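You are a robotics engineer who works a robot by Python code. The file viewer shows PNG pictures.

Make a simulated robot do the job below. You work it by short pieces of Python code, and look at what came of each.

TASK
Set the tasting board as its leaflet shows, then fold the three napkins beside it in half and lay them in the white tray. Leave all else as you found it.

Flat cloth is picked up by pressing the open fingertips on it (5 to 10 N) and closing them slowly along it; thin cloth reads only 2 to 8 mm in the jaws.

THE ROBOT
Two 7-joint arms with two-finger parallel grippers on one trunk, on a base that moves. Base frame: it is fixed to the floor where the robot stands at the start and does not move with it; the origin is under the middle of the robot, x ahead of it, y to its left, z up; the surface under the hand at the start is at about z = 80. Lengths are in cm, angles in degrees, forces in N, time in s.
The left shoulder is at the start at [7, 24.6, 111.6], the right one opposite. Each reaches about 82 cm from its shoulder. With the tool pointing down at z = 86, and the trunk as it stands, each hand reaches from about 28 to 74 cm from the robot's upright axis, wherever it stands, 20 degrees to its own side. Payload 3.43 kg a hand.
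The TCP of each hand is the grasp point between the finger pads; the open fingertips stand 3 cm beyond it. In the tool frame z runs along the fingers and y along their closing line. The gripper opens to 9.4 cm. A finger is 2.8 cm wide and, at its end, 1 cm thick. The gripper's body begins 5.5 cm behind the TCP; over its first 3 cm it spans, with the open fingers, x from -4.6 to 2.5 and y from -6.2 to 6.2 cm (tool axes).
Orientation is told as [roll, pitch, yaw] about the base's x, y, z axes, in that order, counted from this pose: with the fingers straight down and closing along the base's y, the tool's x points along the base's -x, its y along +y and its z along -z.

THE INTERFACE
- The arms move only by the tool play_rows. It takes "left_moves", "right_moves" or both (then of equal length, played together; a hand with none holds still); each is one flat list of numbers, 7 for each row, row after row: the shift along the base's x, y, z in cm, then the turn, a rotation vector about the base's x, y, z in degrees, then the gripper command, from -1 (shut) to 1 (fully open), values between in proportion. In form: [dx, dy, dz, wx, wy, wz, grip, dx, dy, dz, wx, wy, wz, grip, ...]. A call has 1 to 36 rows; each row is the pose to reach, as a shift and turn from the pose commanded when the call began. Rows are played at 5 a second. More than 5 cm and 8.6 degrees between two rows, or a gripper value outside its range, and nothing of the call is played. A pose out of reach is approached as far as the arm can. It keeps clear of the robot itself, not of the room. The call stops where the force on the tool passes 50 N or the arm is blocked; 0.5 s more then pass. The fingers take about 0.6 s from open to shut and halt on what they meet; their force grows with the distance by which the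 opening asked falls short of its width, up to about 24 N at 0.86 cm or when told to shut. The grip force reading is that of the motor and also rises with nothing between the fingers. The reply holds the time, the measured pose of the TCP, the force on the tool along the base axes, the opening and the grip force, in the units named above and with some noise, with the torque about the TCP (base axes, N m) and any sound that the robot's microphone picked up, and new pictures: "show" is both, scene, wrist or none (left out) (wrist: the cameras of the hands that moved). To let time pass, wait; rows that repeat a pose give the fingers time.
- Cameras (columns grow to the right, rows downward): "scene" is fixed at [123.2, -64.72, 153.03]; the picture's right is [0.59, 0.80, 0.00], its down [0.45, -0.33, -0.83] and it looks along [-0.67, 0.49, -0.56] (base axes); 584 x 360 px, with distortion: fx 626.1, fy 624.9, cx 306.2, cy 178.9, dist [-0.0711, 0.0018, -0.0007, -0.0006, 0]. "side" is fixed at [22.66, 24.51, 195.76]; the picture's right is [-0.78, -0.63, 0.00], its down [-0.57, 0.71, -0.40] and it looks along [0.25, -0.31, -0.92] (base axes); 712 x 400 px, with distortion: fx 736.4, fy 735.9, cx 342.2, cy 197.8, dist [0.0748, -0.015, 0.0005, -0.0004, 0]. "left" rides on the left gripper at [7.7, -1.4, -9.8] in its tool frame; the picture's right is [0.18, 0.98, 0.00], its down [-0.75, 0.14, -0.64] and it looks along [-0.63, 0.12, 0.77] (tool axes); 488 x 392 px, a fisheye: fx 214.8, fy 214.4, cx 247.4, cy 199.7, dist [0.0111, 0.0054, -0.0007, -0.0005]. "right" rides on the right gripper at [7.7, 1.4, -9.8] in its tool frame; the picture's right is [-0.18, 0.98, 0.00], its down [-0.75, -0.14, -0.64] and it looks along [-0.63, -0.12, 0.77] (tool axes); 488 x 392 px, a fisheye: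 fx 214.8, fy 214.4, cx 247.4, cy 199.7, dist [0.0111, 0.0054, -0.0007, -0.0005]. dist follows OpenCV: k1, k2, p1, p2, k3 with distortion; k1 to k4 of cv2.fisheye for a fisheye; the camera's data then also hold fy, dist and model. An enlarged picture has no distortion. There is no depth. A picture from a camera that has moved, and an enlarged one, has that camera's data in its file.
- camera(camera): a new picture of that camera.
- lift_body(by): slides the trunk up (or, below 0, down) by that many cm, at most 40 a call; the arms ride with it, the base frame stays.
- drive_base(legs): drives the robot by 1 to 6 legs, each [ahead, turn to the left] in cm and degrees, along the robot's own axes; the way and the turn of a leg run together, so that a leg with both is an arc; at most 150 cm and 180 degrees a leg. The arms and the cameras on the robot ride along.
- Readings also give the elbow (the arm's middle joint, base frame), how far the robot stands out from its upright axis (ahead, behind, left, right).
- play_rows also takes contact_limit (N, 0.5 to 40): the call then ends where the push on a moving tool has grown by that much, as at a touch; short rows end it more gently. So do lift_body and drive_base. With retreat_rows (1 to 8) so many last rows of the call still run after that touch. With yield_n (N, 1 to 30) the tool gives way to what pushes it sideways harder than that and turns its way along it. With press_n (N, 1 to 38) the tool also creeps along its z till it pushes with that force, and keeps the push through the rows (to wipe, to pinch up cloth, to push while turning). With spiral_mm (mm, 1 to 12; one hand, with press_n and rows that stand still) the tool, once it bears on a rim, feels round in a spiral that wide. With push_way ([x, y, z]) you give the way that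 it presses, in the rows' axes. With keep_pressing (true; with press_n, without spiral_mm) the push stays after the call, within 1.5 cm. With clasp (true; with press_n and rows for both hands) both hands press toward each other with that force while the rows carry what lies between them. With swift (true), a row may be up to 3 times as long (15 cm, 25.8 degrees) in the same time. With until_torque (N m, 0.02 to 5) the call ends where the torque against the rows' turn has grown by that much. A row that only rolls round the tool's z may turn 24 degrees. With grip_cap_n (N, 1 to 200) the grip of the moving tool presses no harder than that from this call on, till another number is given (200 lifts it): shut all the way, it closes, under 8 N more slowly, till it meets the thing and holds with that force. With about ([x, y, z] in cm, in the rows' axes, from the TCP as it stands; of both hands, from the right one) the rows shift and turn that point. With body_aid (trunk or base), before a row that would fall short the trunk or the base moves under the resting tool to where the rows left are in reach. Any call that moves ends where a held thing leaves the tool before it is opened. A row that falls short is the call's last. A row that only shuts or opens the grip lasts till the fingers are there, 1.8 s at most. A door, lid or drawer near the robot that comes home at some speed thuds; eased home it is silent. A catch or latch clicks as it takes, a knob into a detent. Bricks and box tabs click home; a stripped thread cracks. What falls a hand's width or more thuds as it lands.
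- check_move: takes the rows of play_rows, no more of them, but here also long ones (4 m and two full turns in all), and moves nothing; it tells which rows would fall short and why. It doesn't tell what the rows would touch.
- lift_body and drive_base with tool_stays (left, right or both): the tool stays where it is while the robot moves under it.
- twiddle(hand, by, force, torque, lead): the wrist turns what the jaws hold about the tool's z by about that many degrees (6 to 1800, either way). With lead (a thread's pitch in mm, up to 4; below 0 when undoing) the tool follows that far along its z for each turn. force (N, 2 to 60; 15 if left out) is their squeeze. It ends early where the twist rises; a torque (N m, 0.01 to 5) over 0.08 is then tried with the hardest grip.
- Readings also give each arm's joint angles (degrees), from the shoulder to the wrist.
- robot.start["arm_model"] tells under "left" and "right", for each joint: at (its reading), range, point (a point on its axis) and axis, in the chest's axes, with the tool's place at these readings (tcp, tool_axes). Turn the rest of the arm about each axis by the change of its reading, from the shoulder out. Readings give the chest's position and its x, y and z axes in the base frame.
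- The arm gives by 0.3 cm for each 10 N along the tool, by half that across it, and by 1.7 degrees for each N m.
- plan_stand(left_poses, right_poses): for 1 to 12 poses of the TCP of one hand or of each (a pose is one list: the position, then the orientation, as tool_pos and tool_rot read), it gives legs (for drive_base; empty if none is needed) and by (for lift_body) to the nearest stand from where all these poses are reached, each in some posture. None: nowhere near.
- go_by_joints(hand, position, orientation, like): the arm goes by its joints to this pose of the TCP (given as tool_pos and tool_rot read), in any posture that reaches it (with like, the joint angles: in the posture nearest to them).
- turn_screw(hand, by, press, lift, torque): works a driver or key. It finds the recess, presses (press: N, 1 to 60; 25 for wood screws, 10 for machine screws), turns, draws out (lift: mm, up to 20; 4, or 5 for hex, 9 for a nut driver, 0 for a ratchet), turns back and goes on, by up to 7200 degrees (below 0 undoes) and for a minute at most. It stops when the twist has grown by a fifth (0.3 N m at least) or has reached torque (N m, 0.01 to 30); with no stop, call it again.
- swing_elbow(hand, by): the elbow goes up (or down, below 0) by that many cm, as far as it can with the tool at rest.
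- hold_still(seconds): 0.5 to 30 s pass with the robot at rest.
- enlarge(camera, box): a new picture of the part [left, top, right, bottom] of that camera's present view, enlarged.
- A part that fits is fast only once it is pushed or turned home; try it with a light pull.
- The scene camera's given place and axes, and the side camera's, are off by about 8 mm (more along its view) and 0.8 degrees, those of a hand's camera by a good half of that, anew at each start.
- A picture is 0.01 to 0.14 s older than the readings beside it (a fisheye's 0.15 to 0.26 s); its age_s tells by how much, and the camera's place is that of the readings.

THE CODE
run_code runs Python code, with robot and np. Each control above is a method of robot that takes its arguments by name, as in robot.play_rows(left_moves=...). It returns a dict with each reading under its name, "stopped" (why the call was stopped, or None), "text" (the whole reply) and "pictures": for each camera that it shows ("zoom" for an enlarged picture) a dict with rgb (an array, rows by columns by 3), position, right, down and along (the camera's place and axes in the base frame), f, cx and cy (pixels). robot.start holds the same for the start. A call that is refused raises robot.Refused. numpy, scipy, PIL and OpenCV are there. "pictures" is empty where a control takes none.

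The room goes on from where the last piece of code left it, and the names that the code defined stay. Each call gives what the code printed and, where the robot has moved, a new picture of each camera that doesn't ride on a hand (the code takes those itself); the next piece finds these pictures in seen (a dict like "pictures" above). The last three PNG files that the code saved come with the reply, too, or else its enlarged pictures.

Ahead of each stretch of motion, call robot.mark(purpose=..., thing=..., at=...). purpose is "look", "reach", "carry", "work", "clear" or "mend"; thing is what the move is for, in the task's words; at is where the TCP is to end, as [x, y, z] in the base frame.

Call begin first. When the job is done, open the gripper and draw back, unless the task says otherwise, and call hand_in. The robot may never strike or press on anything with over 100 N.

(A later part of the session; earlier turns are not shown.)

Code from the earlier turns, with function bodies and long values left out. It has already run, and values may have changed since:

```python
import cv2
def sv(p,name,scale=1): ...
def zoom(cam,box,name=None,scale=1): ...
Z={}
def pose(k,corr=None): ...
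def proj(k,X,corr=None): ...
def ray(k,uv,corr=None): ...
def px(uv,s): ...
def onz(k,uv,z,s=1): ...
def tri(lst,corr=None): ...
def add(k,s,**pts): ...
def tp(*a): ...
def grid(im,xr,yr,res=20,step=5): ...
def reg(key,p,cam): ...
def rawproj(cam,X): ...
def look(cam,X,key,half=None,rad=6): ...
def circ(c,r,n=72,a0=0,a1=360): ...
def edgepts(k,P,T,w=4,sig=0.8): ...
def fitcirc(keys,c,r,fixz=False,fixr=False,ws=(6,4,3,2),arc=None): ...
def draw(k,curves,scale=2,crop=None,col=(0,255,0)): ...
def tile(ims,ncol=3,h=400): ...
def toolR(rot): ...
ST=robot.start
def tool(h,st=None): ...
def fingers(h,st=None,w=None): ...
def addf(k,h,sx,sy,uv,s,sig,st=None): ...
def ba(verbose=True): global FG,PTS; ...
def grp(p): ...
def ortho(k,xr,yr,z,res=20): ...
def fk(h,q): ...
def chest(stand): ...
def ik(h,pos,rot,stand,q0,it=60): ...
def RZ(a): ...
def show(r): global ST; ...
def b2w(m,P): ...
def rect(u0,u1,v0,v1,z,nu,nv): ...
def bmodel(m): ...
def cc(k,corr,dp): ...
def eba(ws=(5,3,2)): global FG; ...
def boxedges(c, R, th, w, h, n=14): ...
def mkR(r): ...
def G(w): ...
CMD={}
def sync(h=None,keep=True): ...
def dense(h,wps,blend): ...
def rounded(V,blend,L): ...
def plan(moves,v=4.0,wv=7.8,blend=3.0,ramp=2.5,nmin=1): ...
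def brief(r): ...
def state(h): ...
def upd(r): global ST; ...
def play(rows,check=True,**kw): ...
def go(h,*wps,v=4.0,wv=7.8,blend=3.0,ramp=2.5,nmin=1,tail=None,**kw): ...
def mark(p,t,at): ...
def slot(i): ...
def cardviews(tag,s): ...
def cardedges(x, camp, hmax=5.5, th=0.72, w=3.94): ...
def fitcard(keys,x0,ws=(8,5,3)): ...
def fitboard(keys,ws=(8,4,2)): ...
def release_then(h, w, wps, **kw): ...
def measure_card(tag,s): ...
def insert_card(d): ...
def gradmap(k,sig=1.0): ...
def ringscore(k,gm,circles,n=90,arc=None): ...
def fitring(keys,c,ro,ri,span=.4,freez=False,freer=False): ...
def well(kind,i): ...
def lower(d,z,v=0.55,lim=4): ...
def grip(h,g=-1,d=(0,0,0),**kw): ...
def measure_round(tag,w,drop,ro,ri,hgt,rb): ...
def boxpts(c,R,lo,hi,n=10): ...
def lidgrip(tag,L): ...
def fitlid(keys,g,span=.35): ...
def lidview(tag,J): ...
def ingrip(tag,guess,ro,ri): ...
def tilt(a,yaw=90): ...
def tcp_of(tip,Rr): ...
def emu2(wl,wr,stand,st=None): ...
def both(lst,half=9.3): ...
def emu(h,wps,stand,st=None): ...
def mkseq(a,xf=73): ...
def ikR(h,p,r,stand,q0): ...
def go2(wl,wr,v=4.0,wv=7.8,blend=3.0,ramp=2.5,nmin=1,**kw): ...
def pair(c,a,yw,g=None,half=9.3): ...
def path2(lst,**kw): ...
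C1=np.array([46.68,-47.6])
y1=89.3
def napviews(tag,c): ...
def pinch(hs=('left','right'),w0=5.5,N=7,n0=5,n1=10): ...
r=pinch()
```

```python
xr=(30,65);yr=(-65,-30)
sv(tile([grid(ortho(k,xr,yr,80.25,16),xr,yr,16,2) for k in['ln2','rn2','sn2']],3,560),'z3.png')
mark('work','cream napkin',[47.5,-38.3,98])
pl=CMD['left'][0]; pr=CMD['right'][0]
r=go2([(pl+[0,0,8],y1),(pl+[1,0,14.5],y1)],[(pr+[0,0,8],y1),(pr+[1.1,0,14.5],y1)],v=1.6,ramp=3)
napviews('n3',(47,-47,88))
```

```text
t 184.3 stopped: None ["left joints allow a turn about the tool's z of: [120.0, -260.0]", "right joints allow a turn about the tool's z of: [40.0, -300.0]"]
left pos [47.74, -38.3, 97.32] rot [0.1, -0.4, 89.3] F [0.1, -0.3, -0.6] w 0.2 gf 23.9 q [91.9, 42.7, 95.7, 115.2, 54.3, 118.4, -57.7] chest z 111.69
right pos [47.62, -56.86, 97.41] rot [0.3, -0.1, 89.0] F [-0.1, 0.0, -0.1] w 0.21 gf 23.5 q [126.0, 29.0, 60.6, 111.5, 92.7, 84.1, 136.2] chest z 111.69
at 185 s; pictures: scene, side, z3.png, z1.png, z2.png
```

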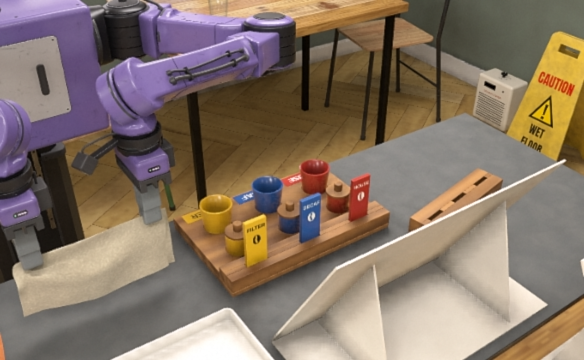

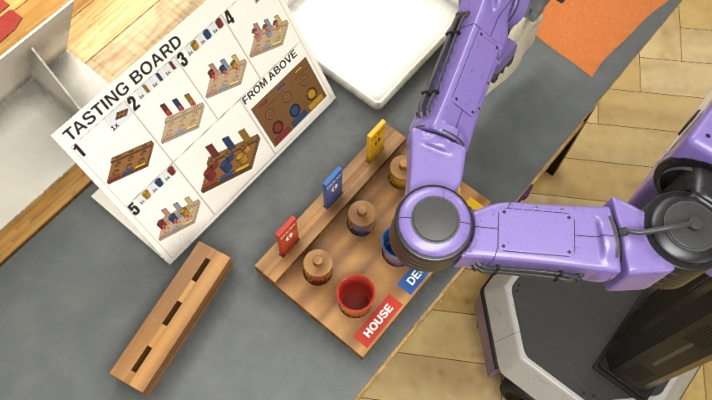

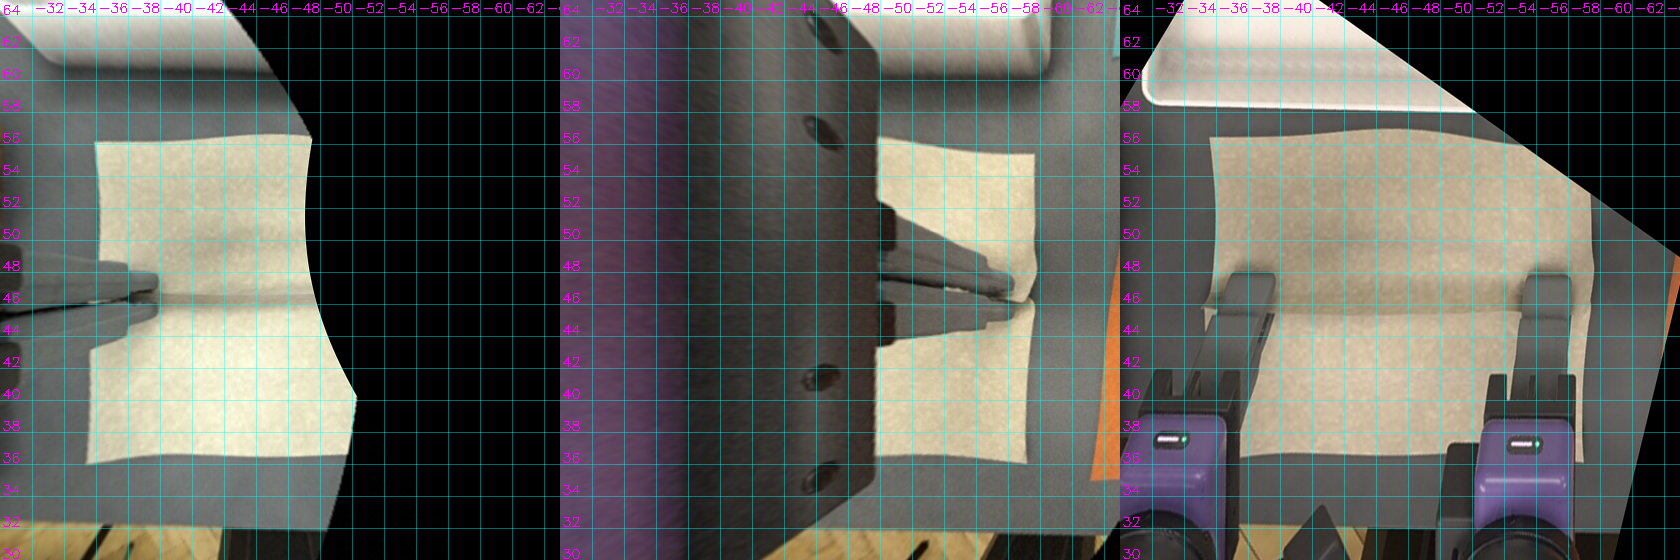

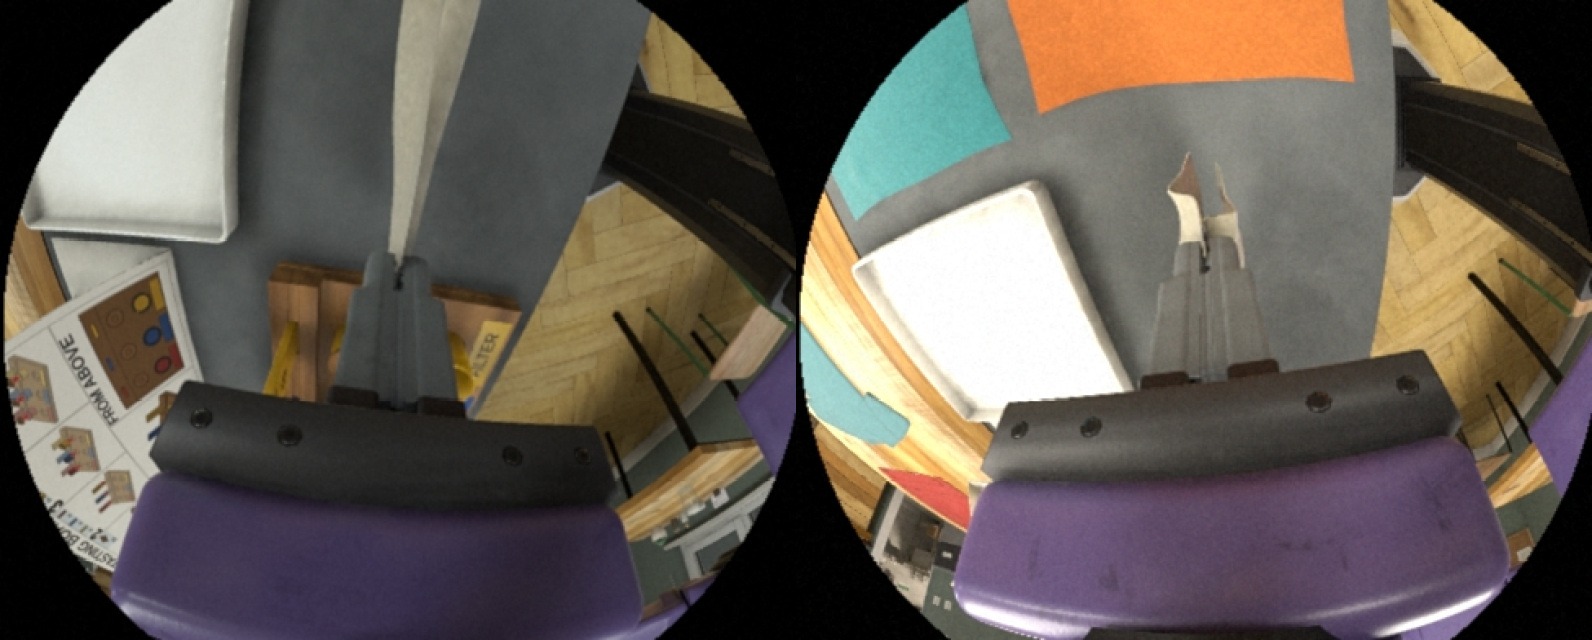

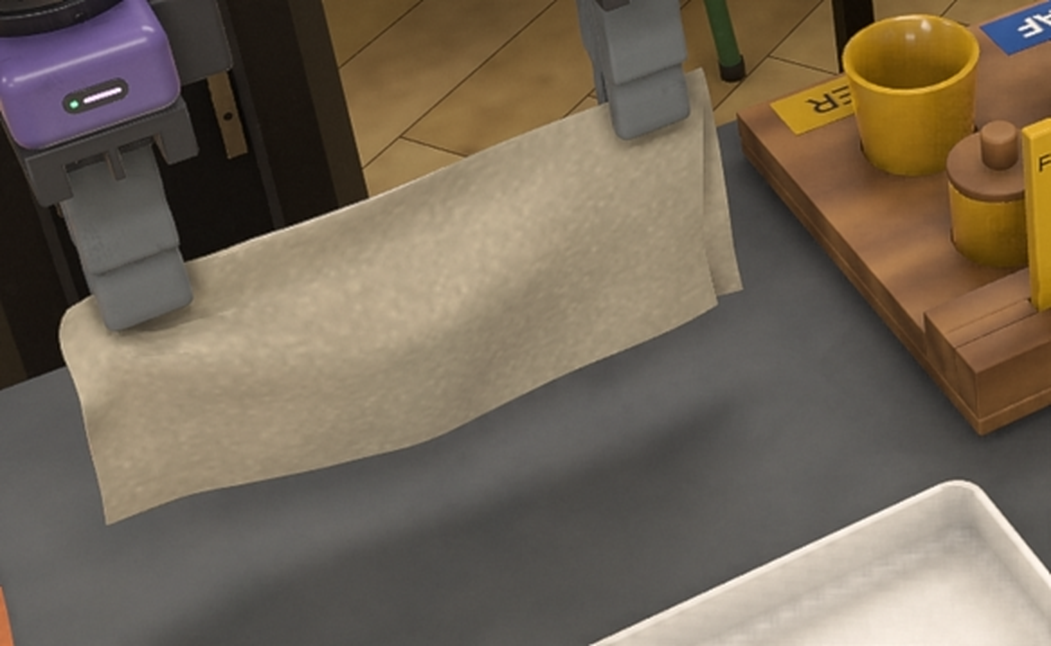

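```python
def onx(k,uv,x,s=1):
    t,d=ray(k,px(uv,s)); return (t+d*((x-t[0])/d[:,0])[:,None])[0]
for uv,x in(((107,523),48),((717,304),48.2),((741,291),46.8),((702,69),47.7),((430,440),48)): print(onx('sn3',uv,x,1.8))
TY=-47.15
def layplan(xf,zf=80.5,L=10.2,a0=38,a1=33,start=None):
    zt=zf+L; x0=xf+10
    return [((x0+.5,TY,zt+4),a0,89),((x0,TY,zt+.1),a0,89),((x0-3,TY,zt-1.5),a0-1,89),((xf,TY,zf+1.6),a1,89)]
lst=[((62,-47.4,95.5),16,89)]+layplan(73)
rows=plan(dict(zip(('left','right'),path2(lst))),v=2.2,blend=[3,2,1,1.5],ramp=3)
print(len(rows['left']),robot.check_move(**{h+'_moves':[float(x) for x in X.ravel()] for h,X in rows.items()})['text'])
```

```text
[ 48.   -60.1   85.89]
[ 48.2  -36.69  84.34]
[ 46.8  -35.07  83.21]
[ 47.7  -35.75  95.45]
[ 48.   -48.7   83.45]
26 every row is in reach
at 185 s; pictures: scene, side
```

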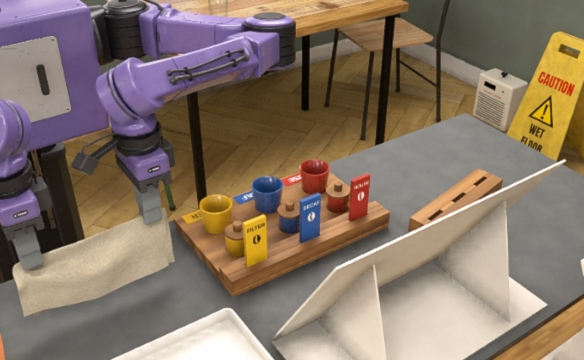

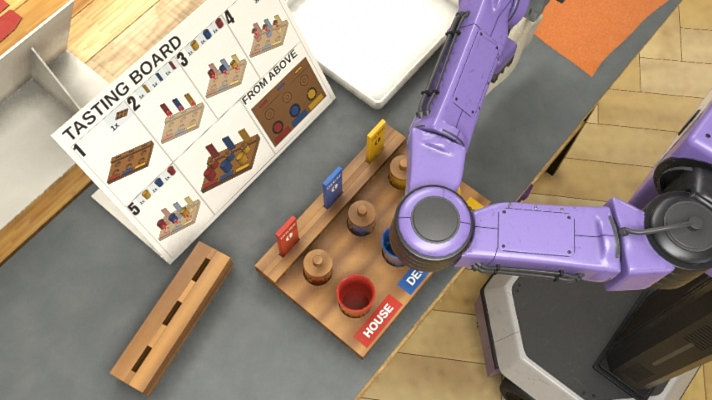

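```python
mark('carry','cream napkin',[71.5,-37.9,84.6])
r=go2(*path2([((55,-47.5,97),8,89),((66,-47.3,97),22,89),((83.3,TY,93.2),38,89)]),v=2.8,blend=[4,6],ramp=4)
napviews('n4',(75,-45,88))
```

```text
t 188.8 stopped: None ["left joints allow a turn about the tool's z of: [110.0, -260.0]", "right joints allow a turn about the tool's z of: [50.0, -290.0]"]
left pos [81.72, -37.82, 95.29] rot [-38.0, -0.8, 89.5] F [-0.8, 1.5, -1.3] w 0.2 gf 23.9 q [85.5, 12.8, 97.0, 47.3, 39.0, 71.8, -70.4] chest z 111.68
right pos [81.33, -56.43, 95.25] rot [-37.6, -0.7, 88.8] F [-3.8, 0.4, 0.4] w 0.21 gf 24.1 q [100.1, 1.1, 58.9, 40.2, 79.0, 57.4, 121.2] chest z 111.68
at 189 s; pictures: scene, side, z1.png, z2.png
```

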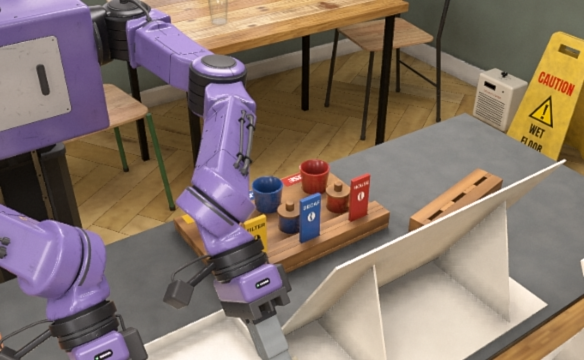

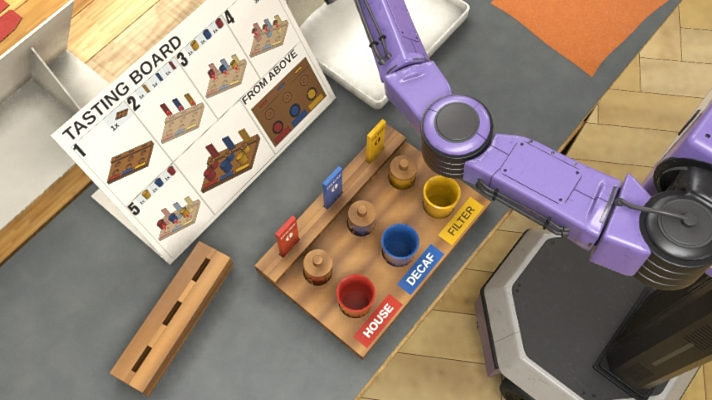

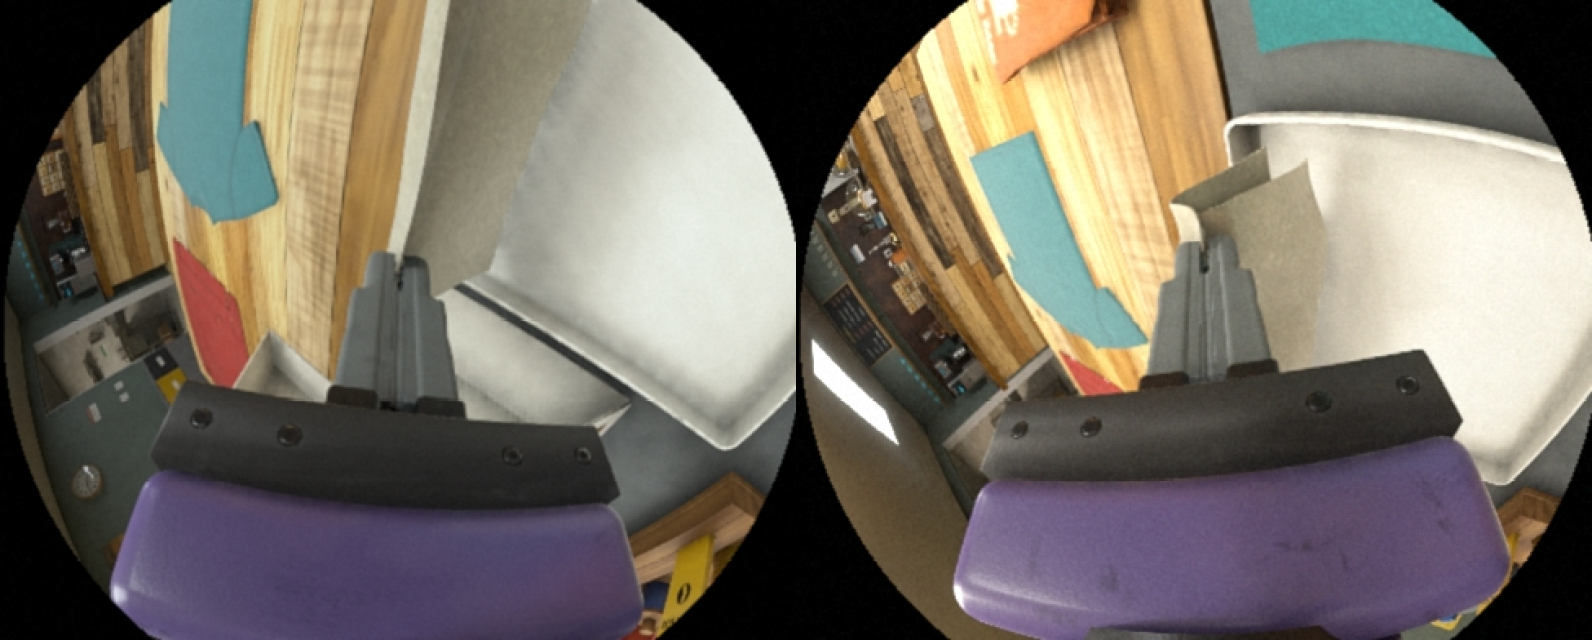

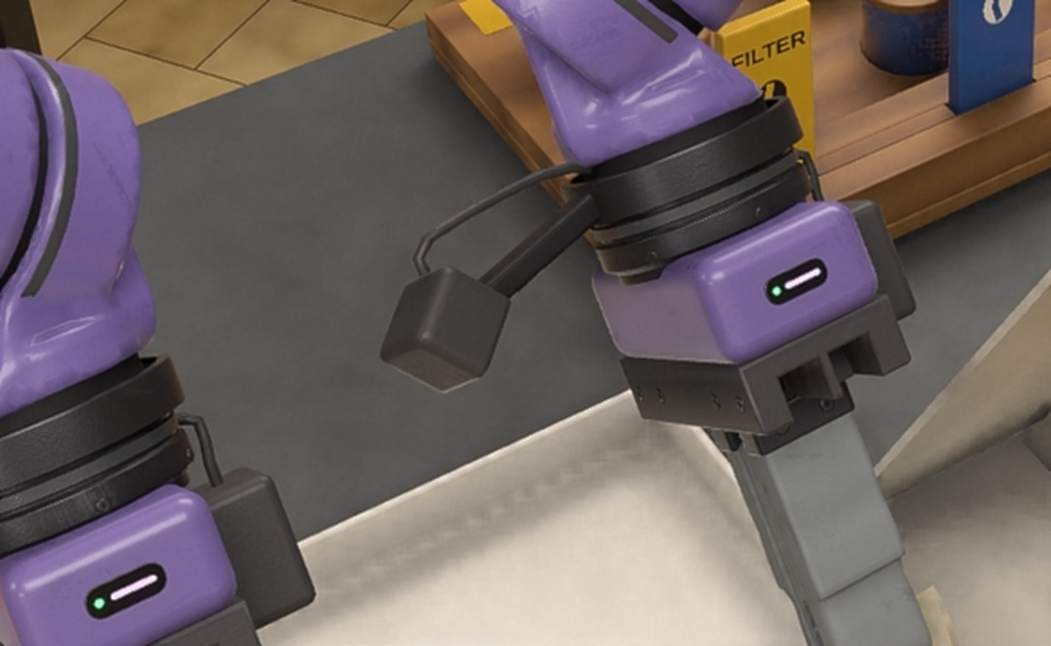

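```python
print(ST['left_elbow'],ST['right_elbow'])
r=go2(*path2([((82.8,TY,91.4),38,89),((79.6,TY,89.8),37,89),((72.4,TY,82.2),33,89)]),v=1.3,blend=[1,1.5],ramp=2.5)
print(ST['left_elbow'],ST['right_elbow'])
napviews('n5',(72,-45,84))
```

```text
[40.8, -21.5, 109.8] [40.5, -72.3, 115.3]
t 192.8 stopped: None ["left joints allow a turn about the tool's z of: [140.0, -260.0]", "right joints allow a turn about the tool's z of: [80.0, -330.0]"]
left pos [71.04, -37.86, 84.42] rot [-32.8, -0.9, 89.5] F [0.3, 1.1, -1.2] w 0.2 gf 23.8 q [75.9, 28.5, 91.4, 79.6, 28.8, 75.8, -51.8] chest z 111.75
right pos [70.76, -56.48, 84.44] rot [-32.6, -0.4, 88.8] F [-2.2, 0.1, 0.3] w 0.21 gf 24.4 q [102.8, 11.8, 50.9, 75.2, 63.4, 52.4, 152.9] chest z 111.75
[38.0, -13.8, 105.29] [40.2, -77.9, 116.3]
at 193 s; pictures: scene, side, z1.png, z2.png
```

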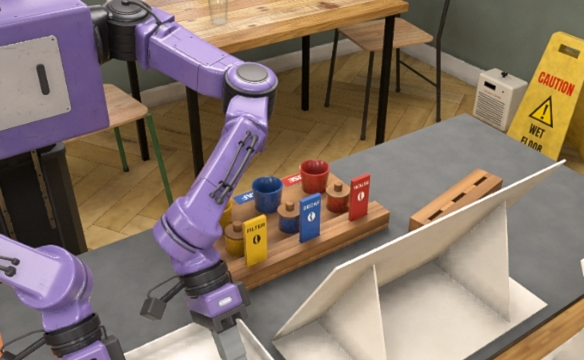

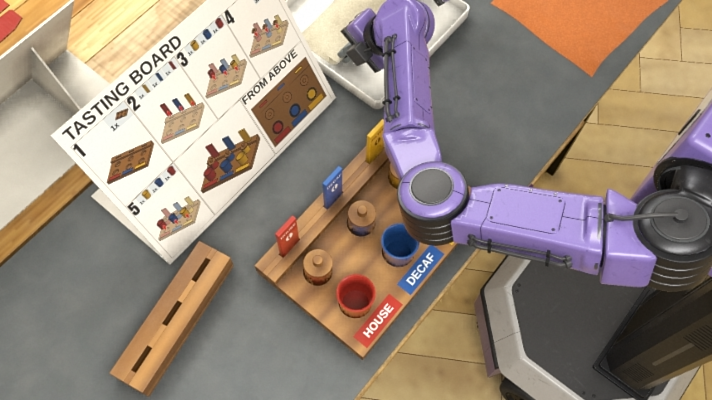

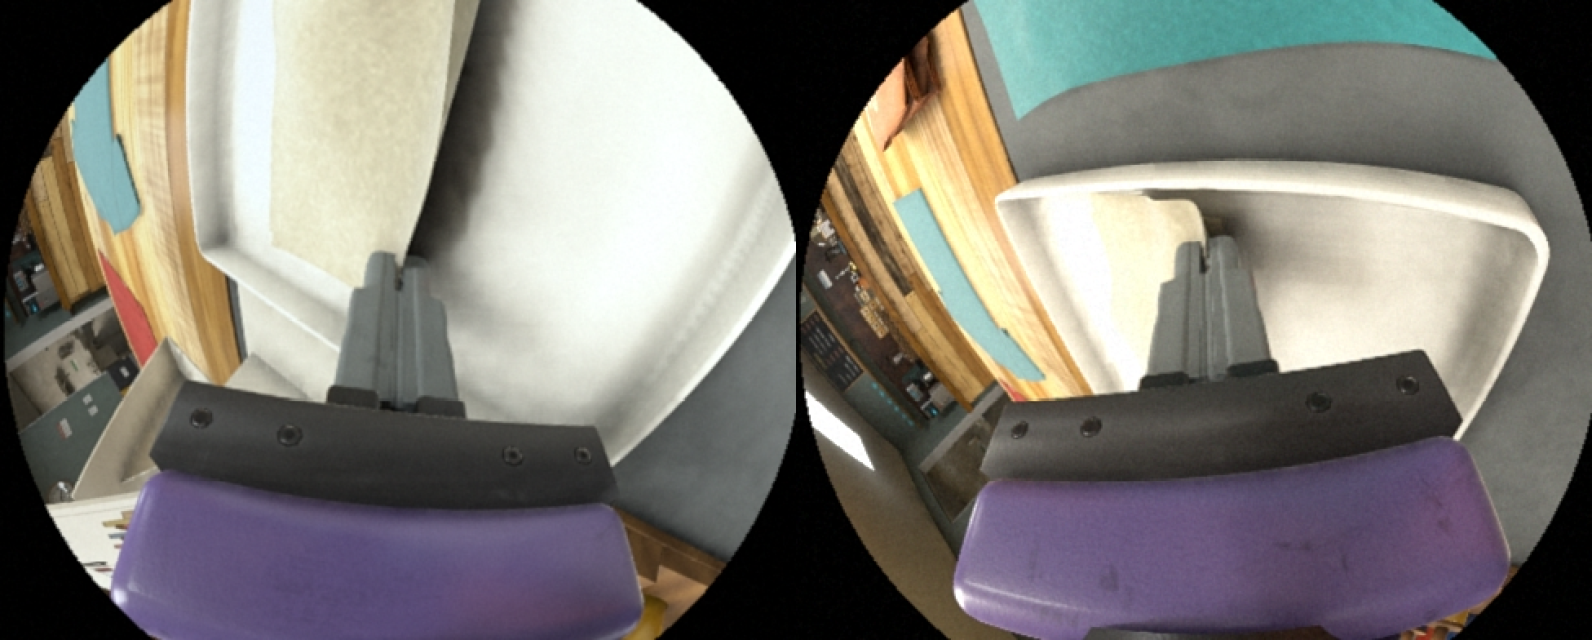

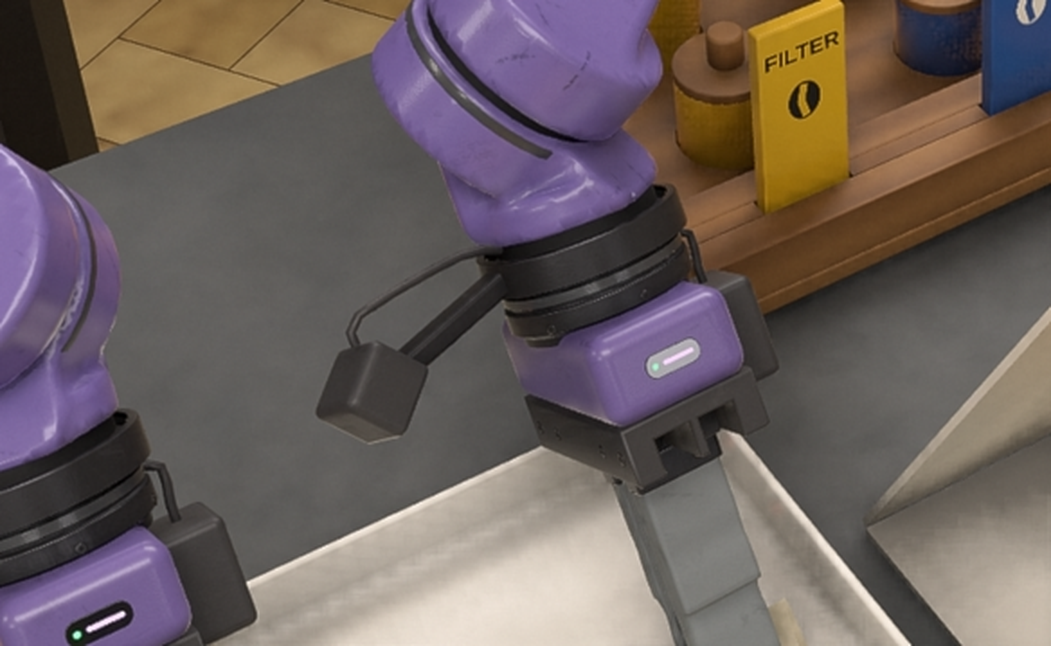

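```python
sync()
def release2(w=2.2,back=8,a=33,extra=None):
    u=np.array([-np.sin(np.radians(a+5)),0,np.cos(np.radians(a+5))]); rows={}
    for h in('left','right'):
        s=[0,.5,1.5,3,5,6.8,8]; X=np.zeros((len(s),7)); X[:,:3]=np.outer(np.array(s)*back/8,u); X[:,2]+=.2; X[:,6]=G(w); rows[h]=X
    return play(rows)
mark('clear','cream napkin',CMD['left'][0]+[-4.9,0,6.5])
r=release2()
napviews('n6',(72,-45,84))
xr=(56,92);yr=(-65,-29)
sv(tile([grid(ortho(k,xr,yr,80.6,18),xr,yr,18,2) for k in['ln6','rn6']],2,650),'z2.png')
```

```text
t 194.7 stopped: None ["left joints allow a turn about the tool's z of: [150.0, -260.0]", "right joints allow a turn about the tool's z of: [80.0, -330.0]"]
left pos [66.09, -37.8, 90.91] rot [-32.8, -0.9, 89.5] F [-0.1, 1.3, -1.3] w 2.2 gf 0.0 q [82.4, 36.2, 91.6, 96.7, 28.3, 87.0, -50.4] chest z 111.66
right pos [65.79, -56.45, 90.93] rot [-32.6, -0.4, 88.8] F [-2.3, -0.3, 0.3] w 2.21 gf 0.1 q [115.5, 17.3, 50.8, 92.5, 63.3, 58.0, 157.4] chest z 111.66
at 195 s; pictures: scene, side, z1.png, z2.png
```

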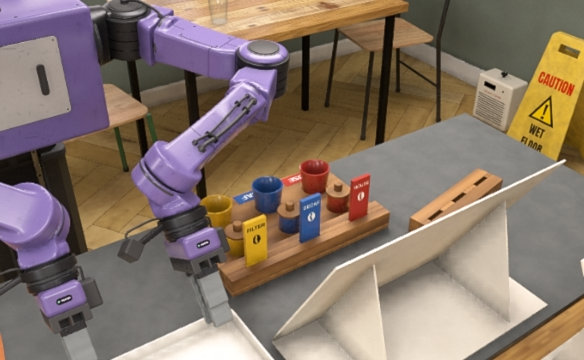

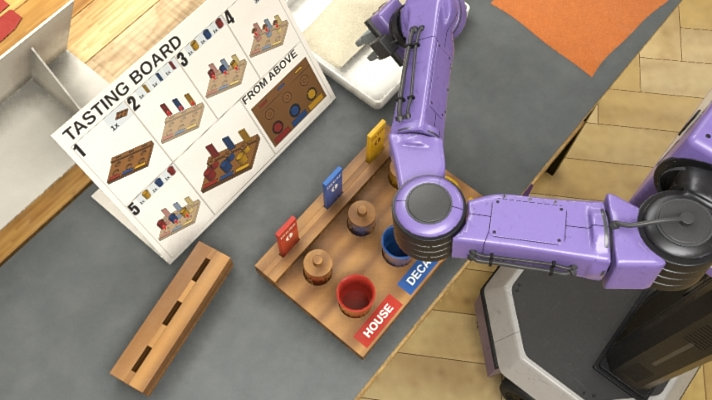

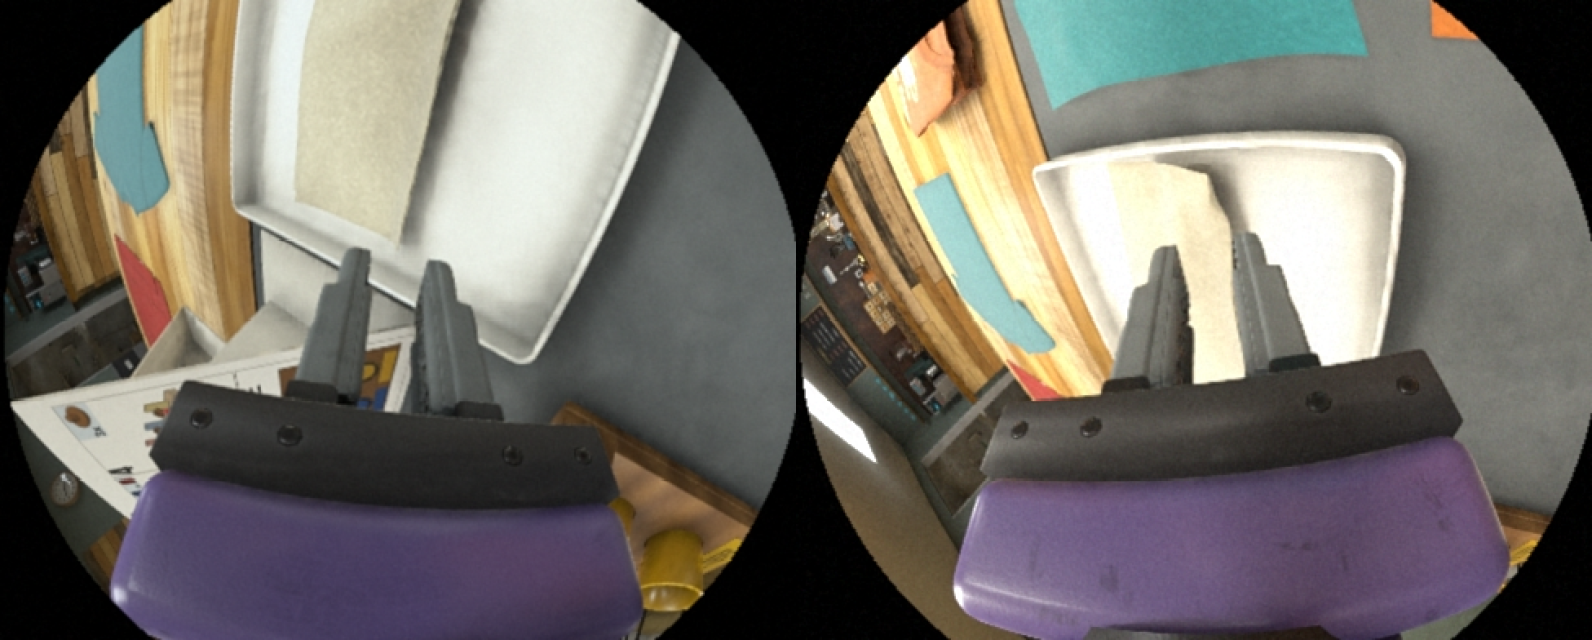

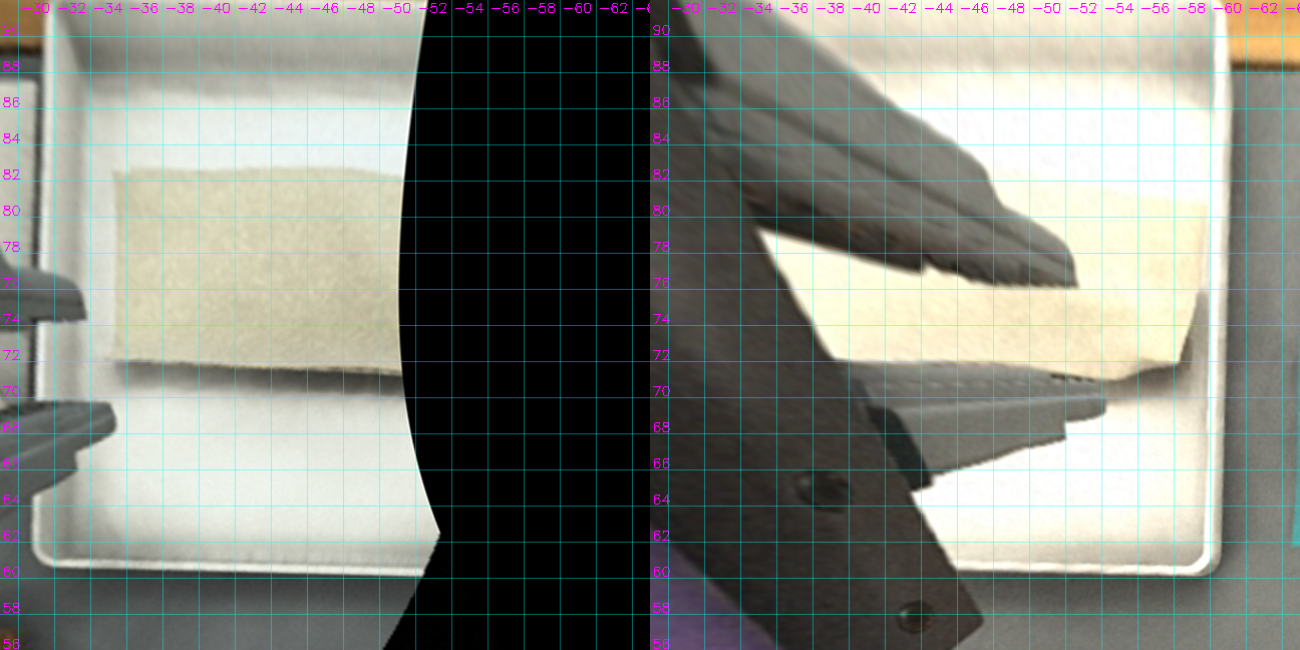

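```python
look('left',(77,-38,81),'ln6z',half=np.array([60,60])); look('right',(75,-57,81),'rn6z',half=np.array([55,55])); reg('tn6',zoom('side',[285,0,405,70]),'side')
sv(tile([Z['ln6z']['rgb'],Z['rn6z']['rgb']],2,750),'z1.png'); sv(Z['tn6'],'z2.png',1.6)
```

```text
at 195 s; pictures: z1.png, z2.png
```

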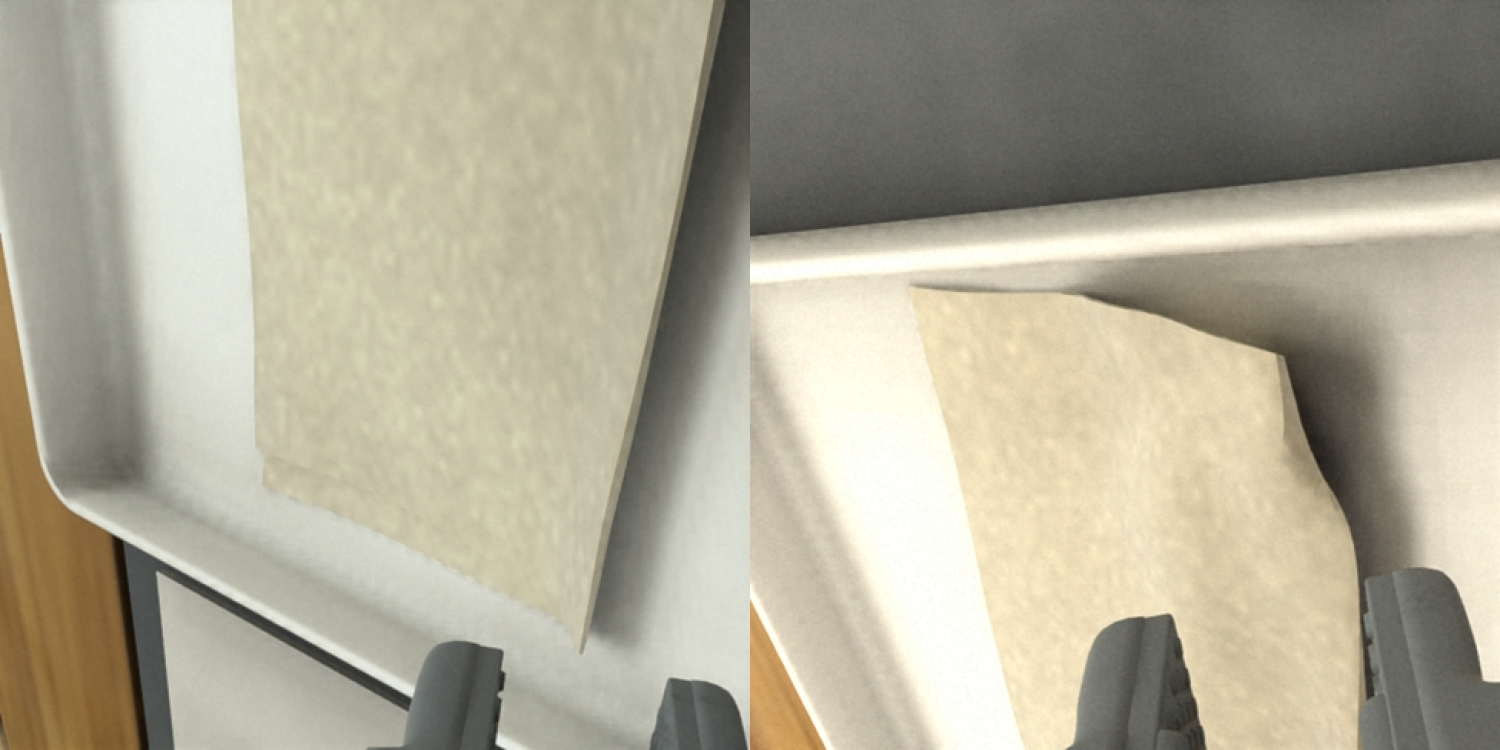

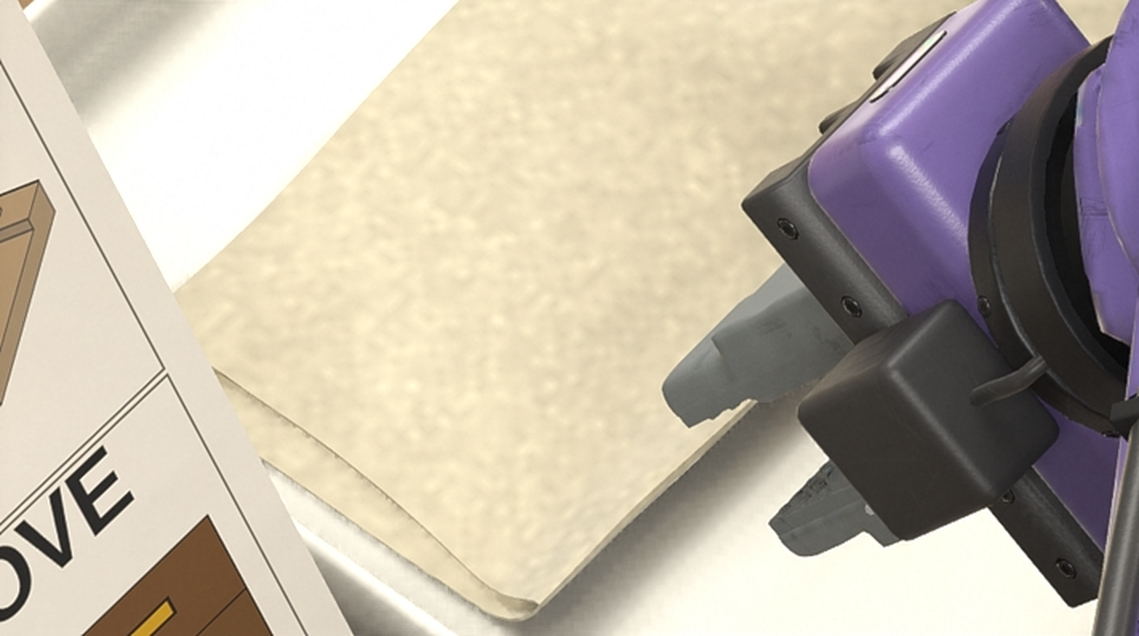

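```python
print('crease tip',tp(('ln6z',(581,653),750/488),('tn6',(537,603),1.6)))
C2=np.array([45.85,-76.4]); y2=84.3
mark('reach','orange napkin',[46.8,-67.1,83.3])
r=go2(*path2([((58,-56,90.5),18,88,G(4)),((C2[0]+.5,C2[1]+.5,87),0,y2,G(5.5)),((*C2,80.75),0,y2)]),v=3.6,blend=[6,3.5],ramp=3)
print(ST['left_elbow'],ST['right_elbow'])
napviews('n7',(46,-60,82))
xr=(28,64);yr=(-94,-58)
def orthomark(k,xr,yr,z,res,pts,step=2):
    im=grid(ortho(k,xr,yr,z,res),xr,yr,res,step)
    for p in pts: cv2.circle(im,(int((yr[1]-p[1])*res),int((xr[1]-p[0])*res)),5,(255,0,0),-1)
    return im
pp=[ST['left_tool_pos'],ST['right_tool_pos']]
sv(tile([orthomark(k,xr,yr,80.25,18,pp) for k in['ln7','rn7']],2,650),'z2.png')
```

```text
crease tip [ 71.5  -35.33  81.69]
t 198.0 stopped: None ["left joints allow a turn about the tool's z of: [130.0, -200.0]", "right joints allow a turn about the tool's z of: [60.0, -280.0]"]
left pos [46.77, -67.18, 83.75] rot [0.0, -0.1, 84.2] F [0.3, 0.3, 0.4] w 5.42 gf 0.1 q [76.8, -13.7, 88.8, 66.4, 44.4, 104.9, -48.0] chest z 111.71
right pos [44.85, -85.69, 83.76] rot [0.0, -0.2, 84.2] F [0.0, -0.5, 0.7] w 5.53 gf 0.0 q [143.5, 74.5, 15.7, 120.7, 68.6, 76.7, 111.6] chest z 111.71
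[38.6, -34.7, 105.4] [19.0, -101.8, 116.9]
at 198 s; pictures: scene, side, z1.png, z2.png
```

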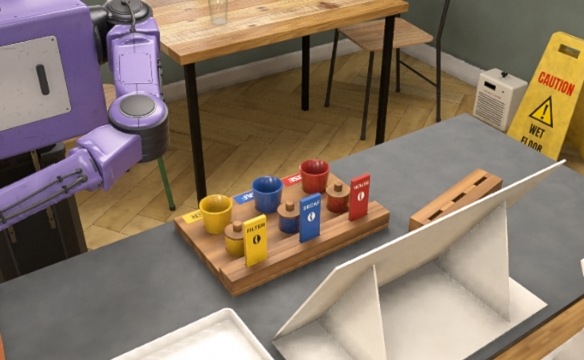

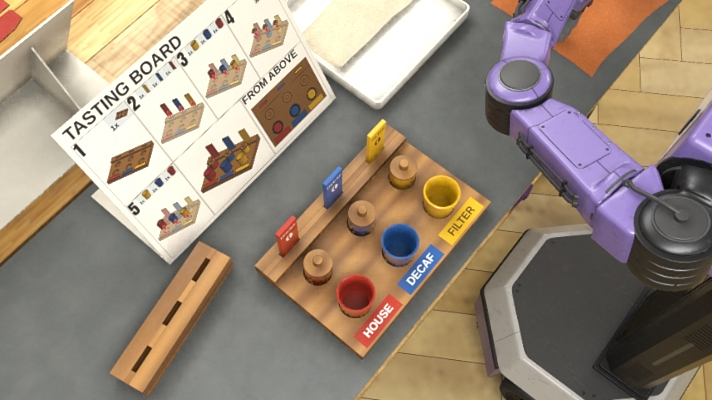

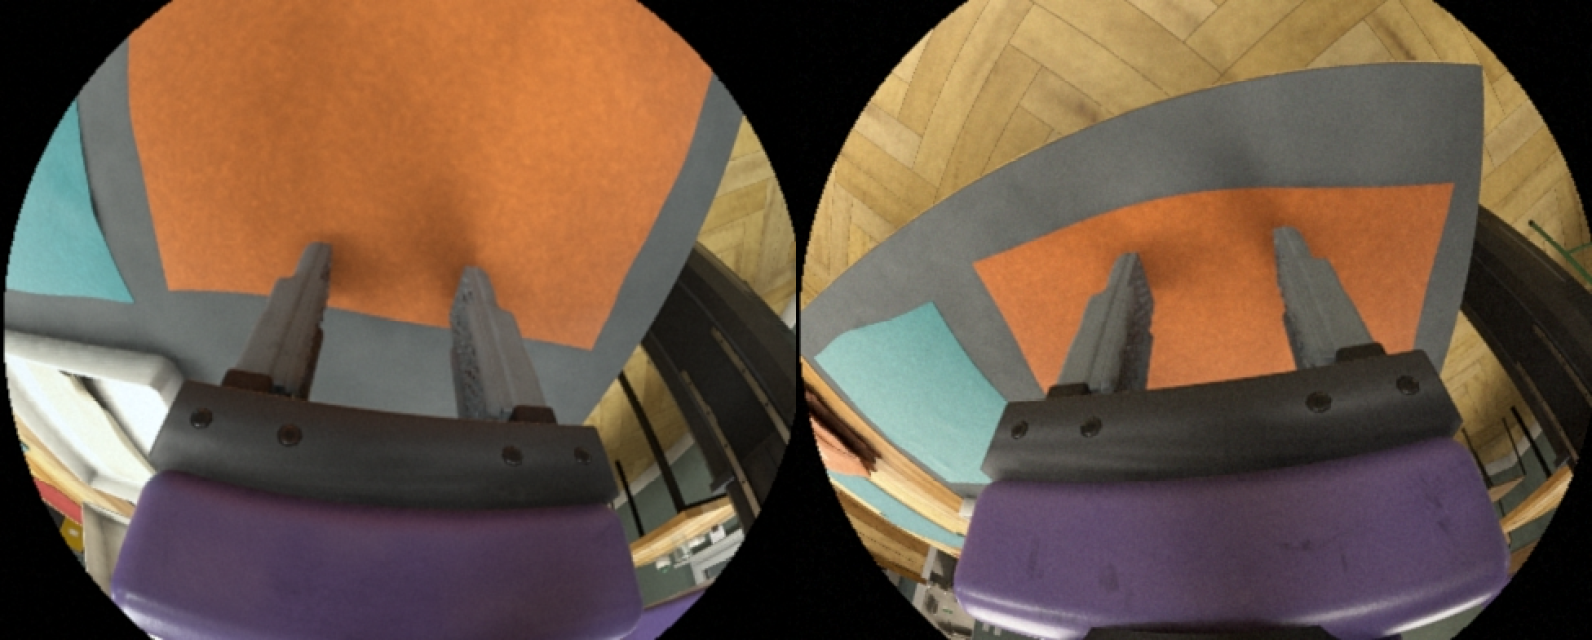

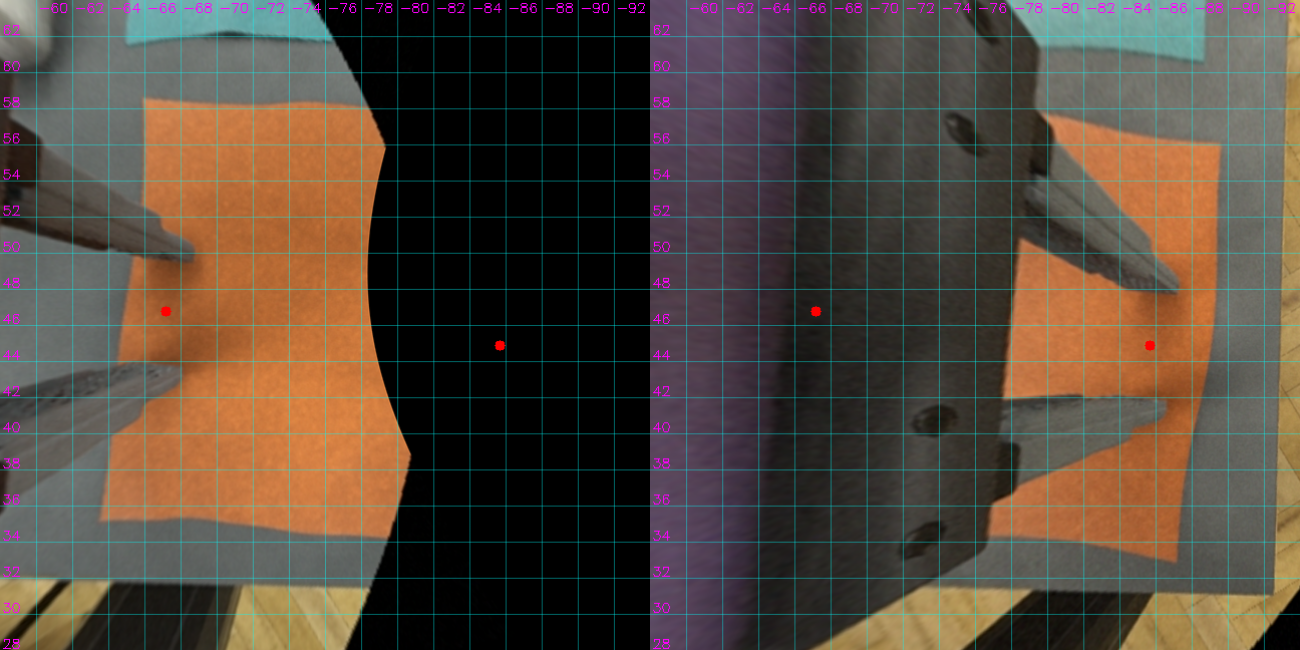

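```python
mark('work','orange napkin',[47.5,-67,98])
r=pinch(n0=4,n1=8); napviews('n8',(46,-60,82))
sv(tile([orthomark(k,xr,yr,80.25,18,pp) for k in['ln8','rn8']],2,650),'z2.png')
```

```text
t 203.0 stopped: None ["left joints allow a turn about the tool's z of: [130.0, -200.0]", "right joints allow a turn about the tool's z of: [60.0, -290.0]"]
left pos [46.72, -67.17, 83.11] rot [-0.2, 0.0, 84.3] F [1.2, 0.0, 6.7] w 0.22 gf 15.4 q [76.1, -13.9, 88.3, 65.8, 44.2, 104.0, -47.8] chest z 111.71
right pos [44.73, -85.53, 83.14] rot [-0.1, 0.1, 84.4] F [-2.4, 0.0, 7.1] w 0.21 gf 21.7 q [141.5, 73.7, 16.4, 120.6, 68.4, 75.1, 112.8] chest z 111.71
at 203 s; pictures: scene, side, z1.png, z2.png
```

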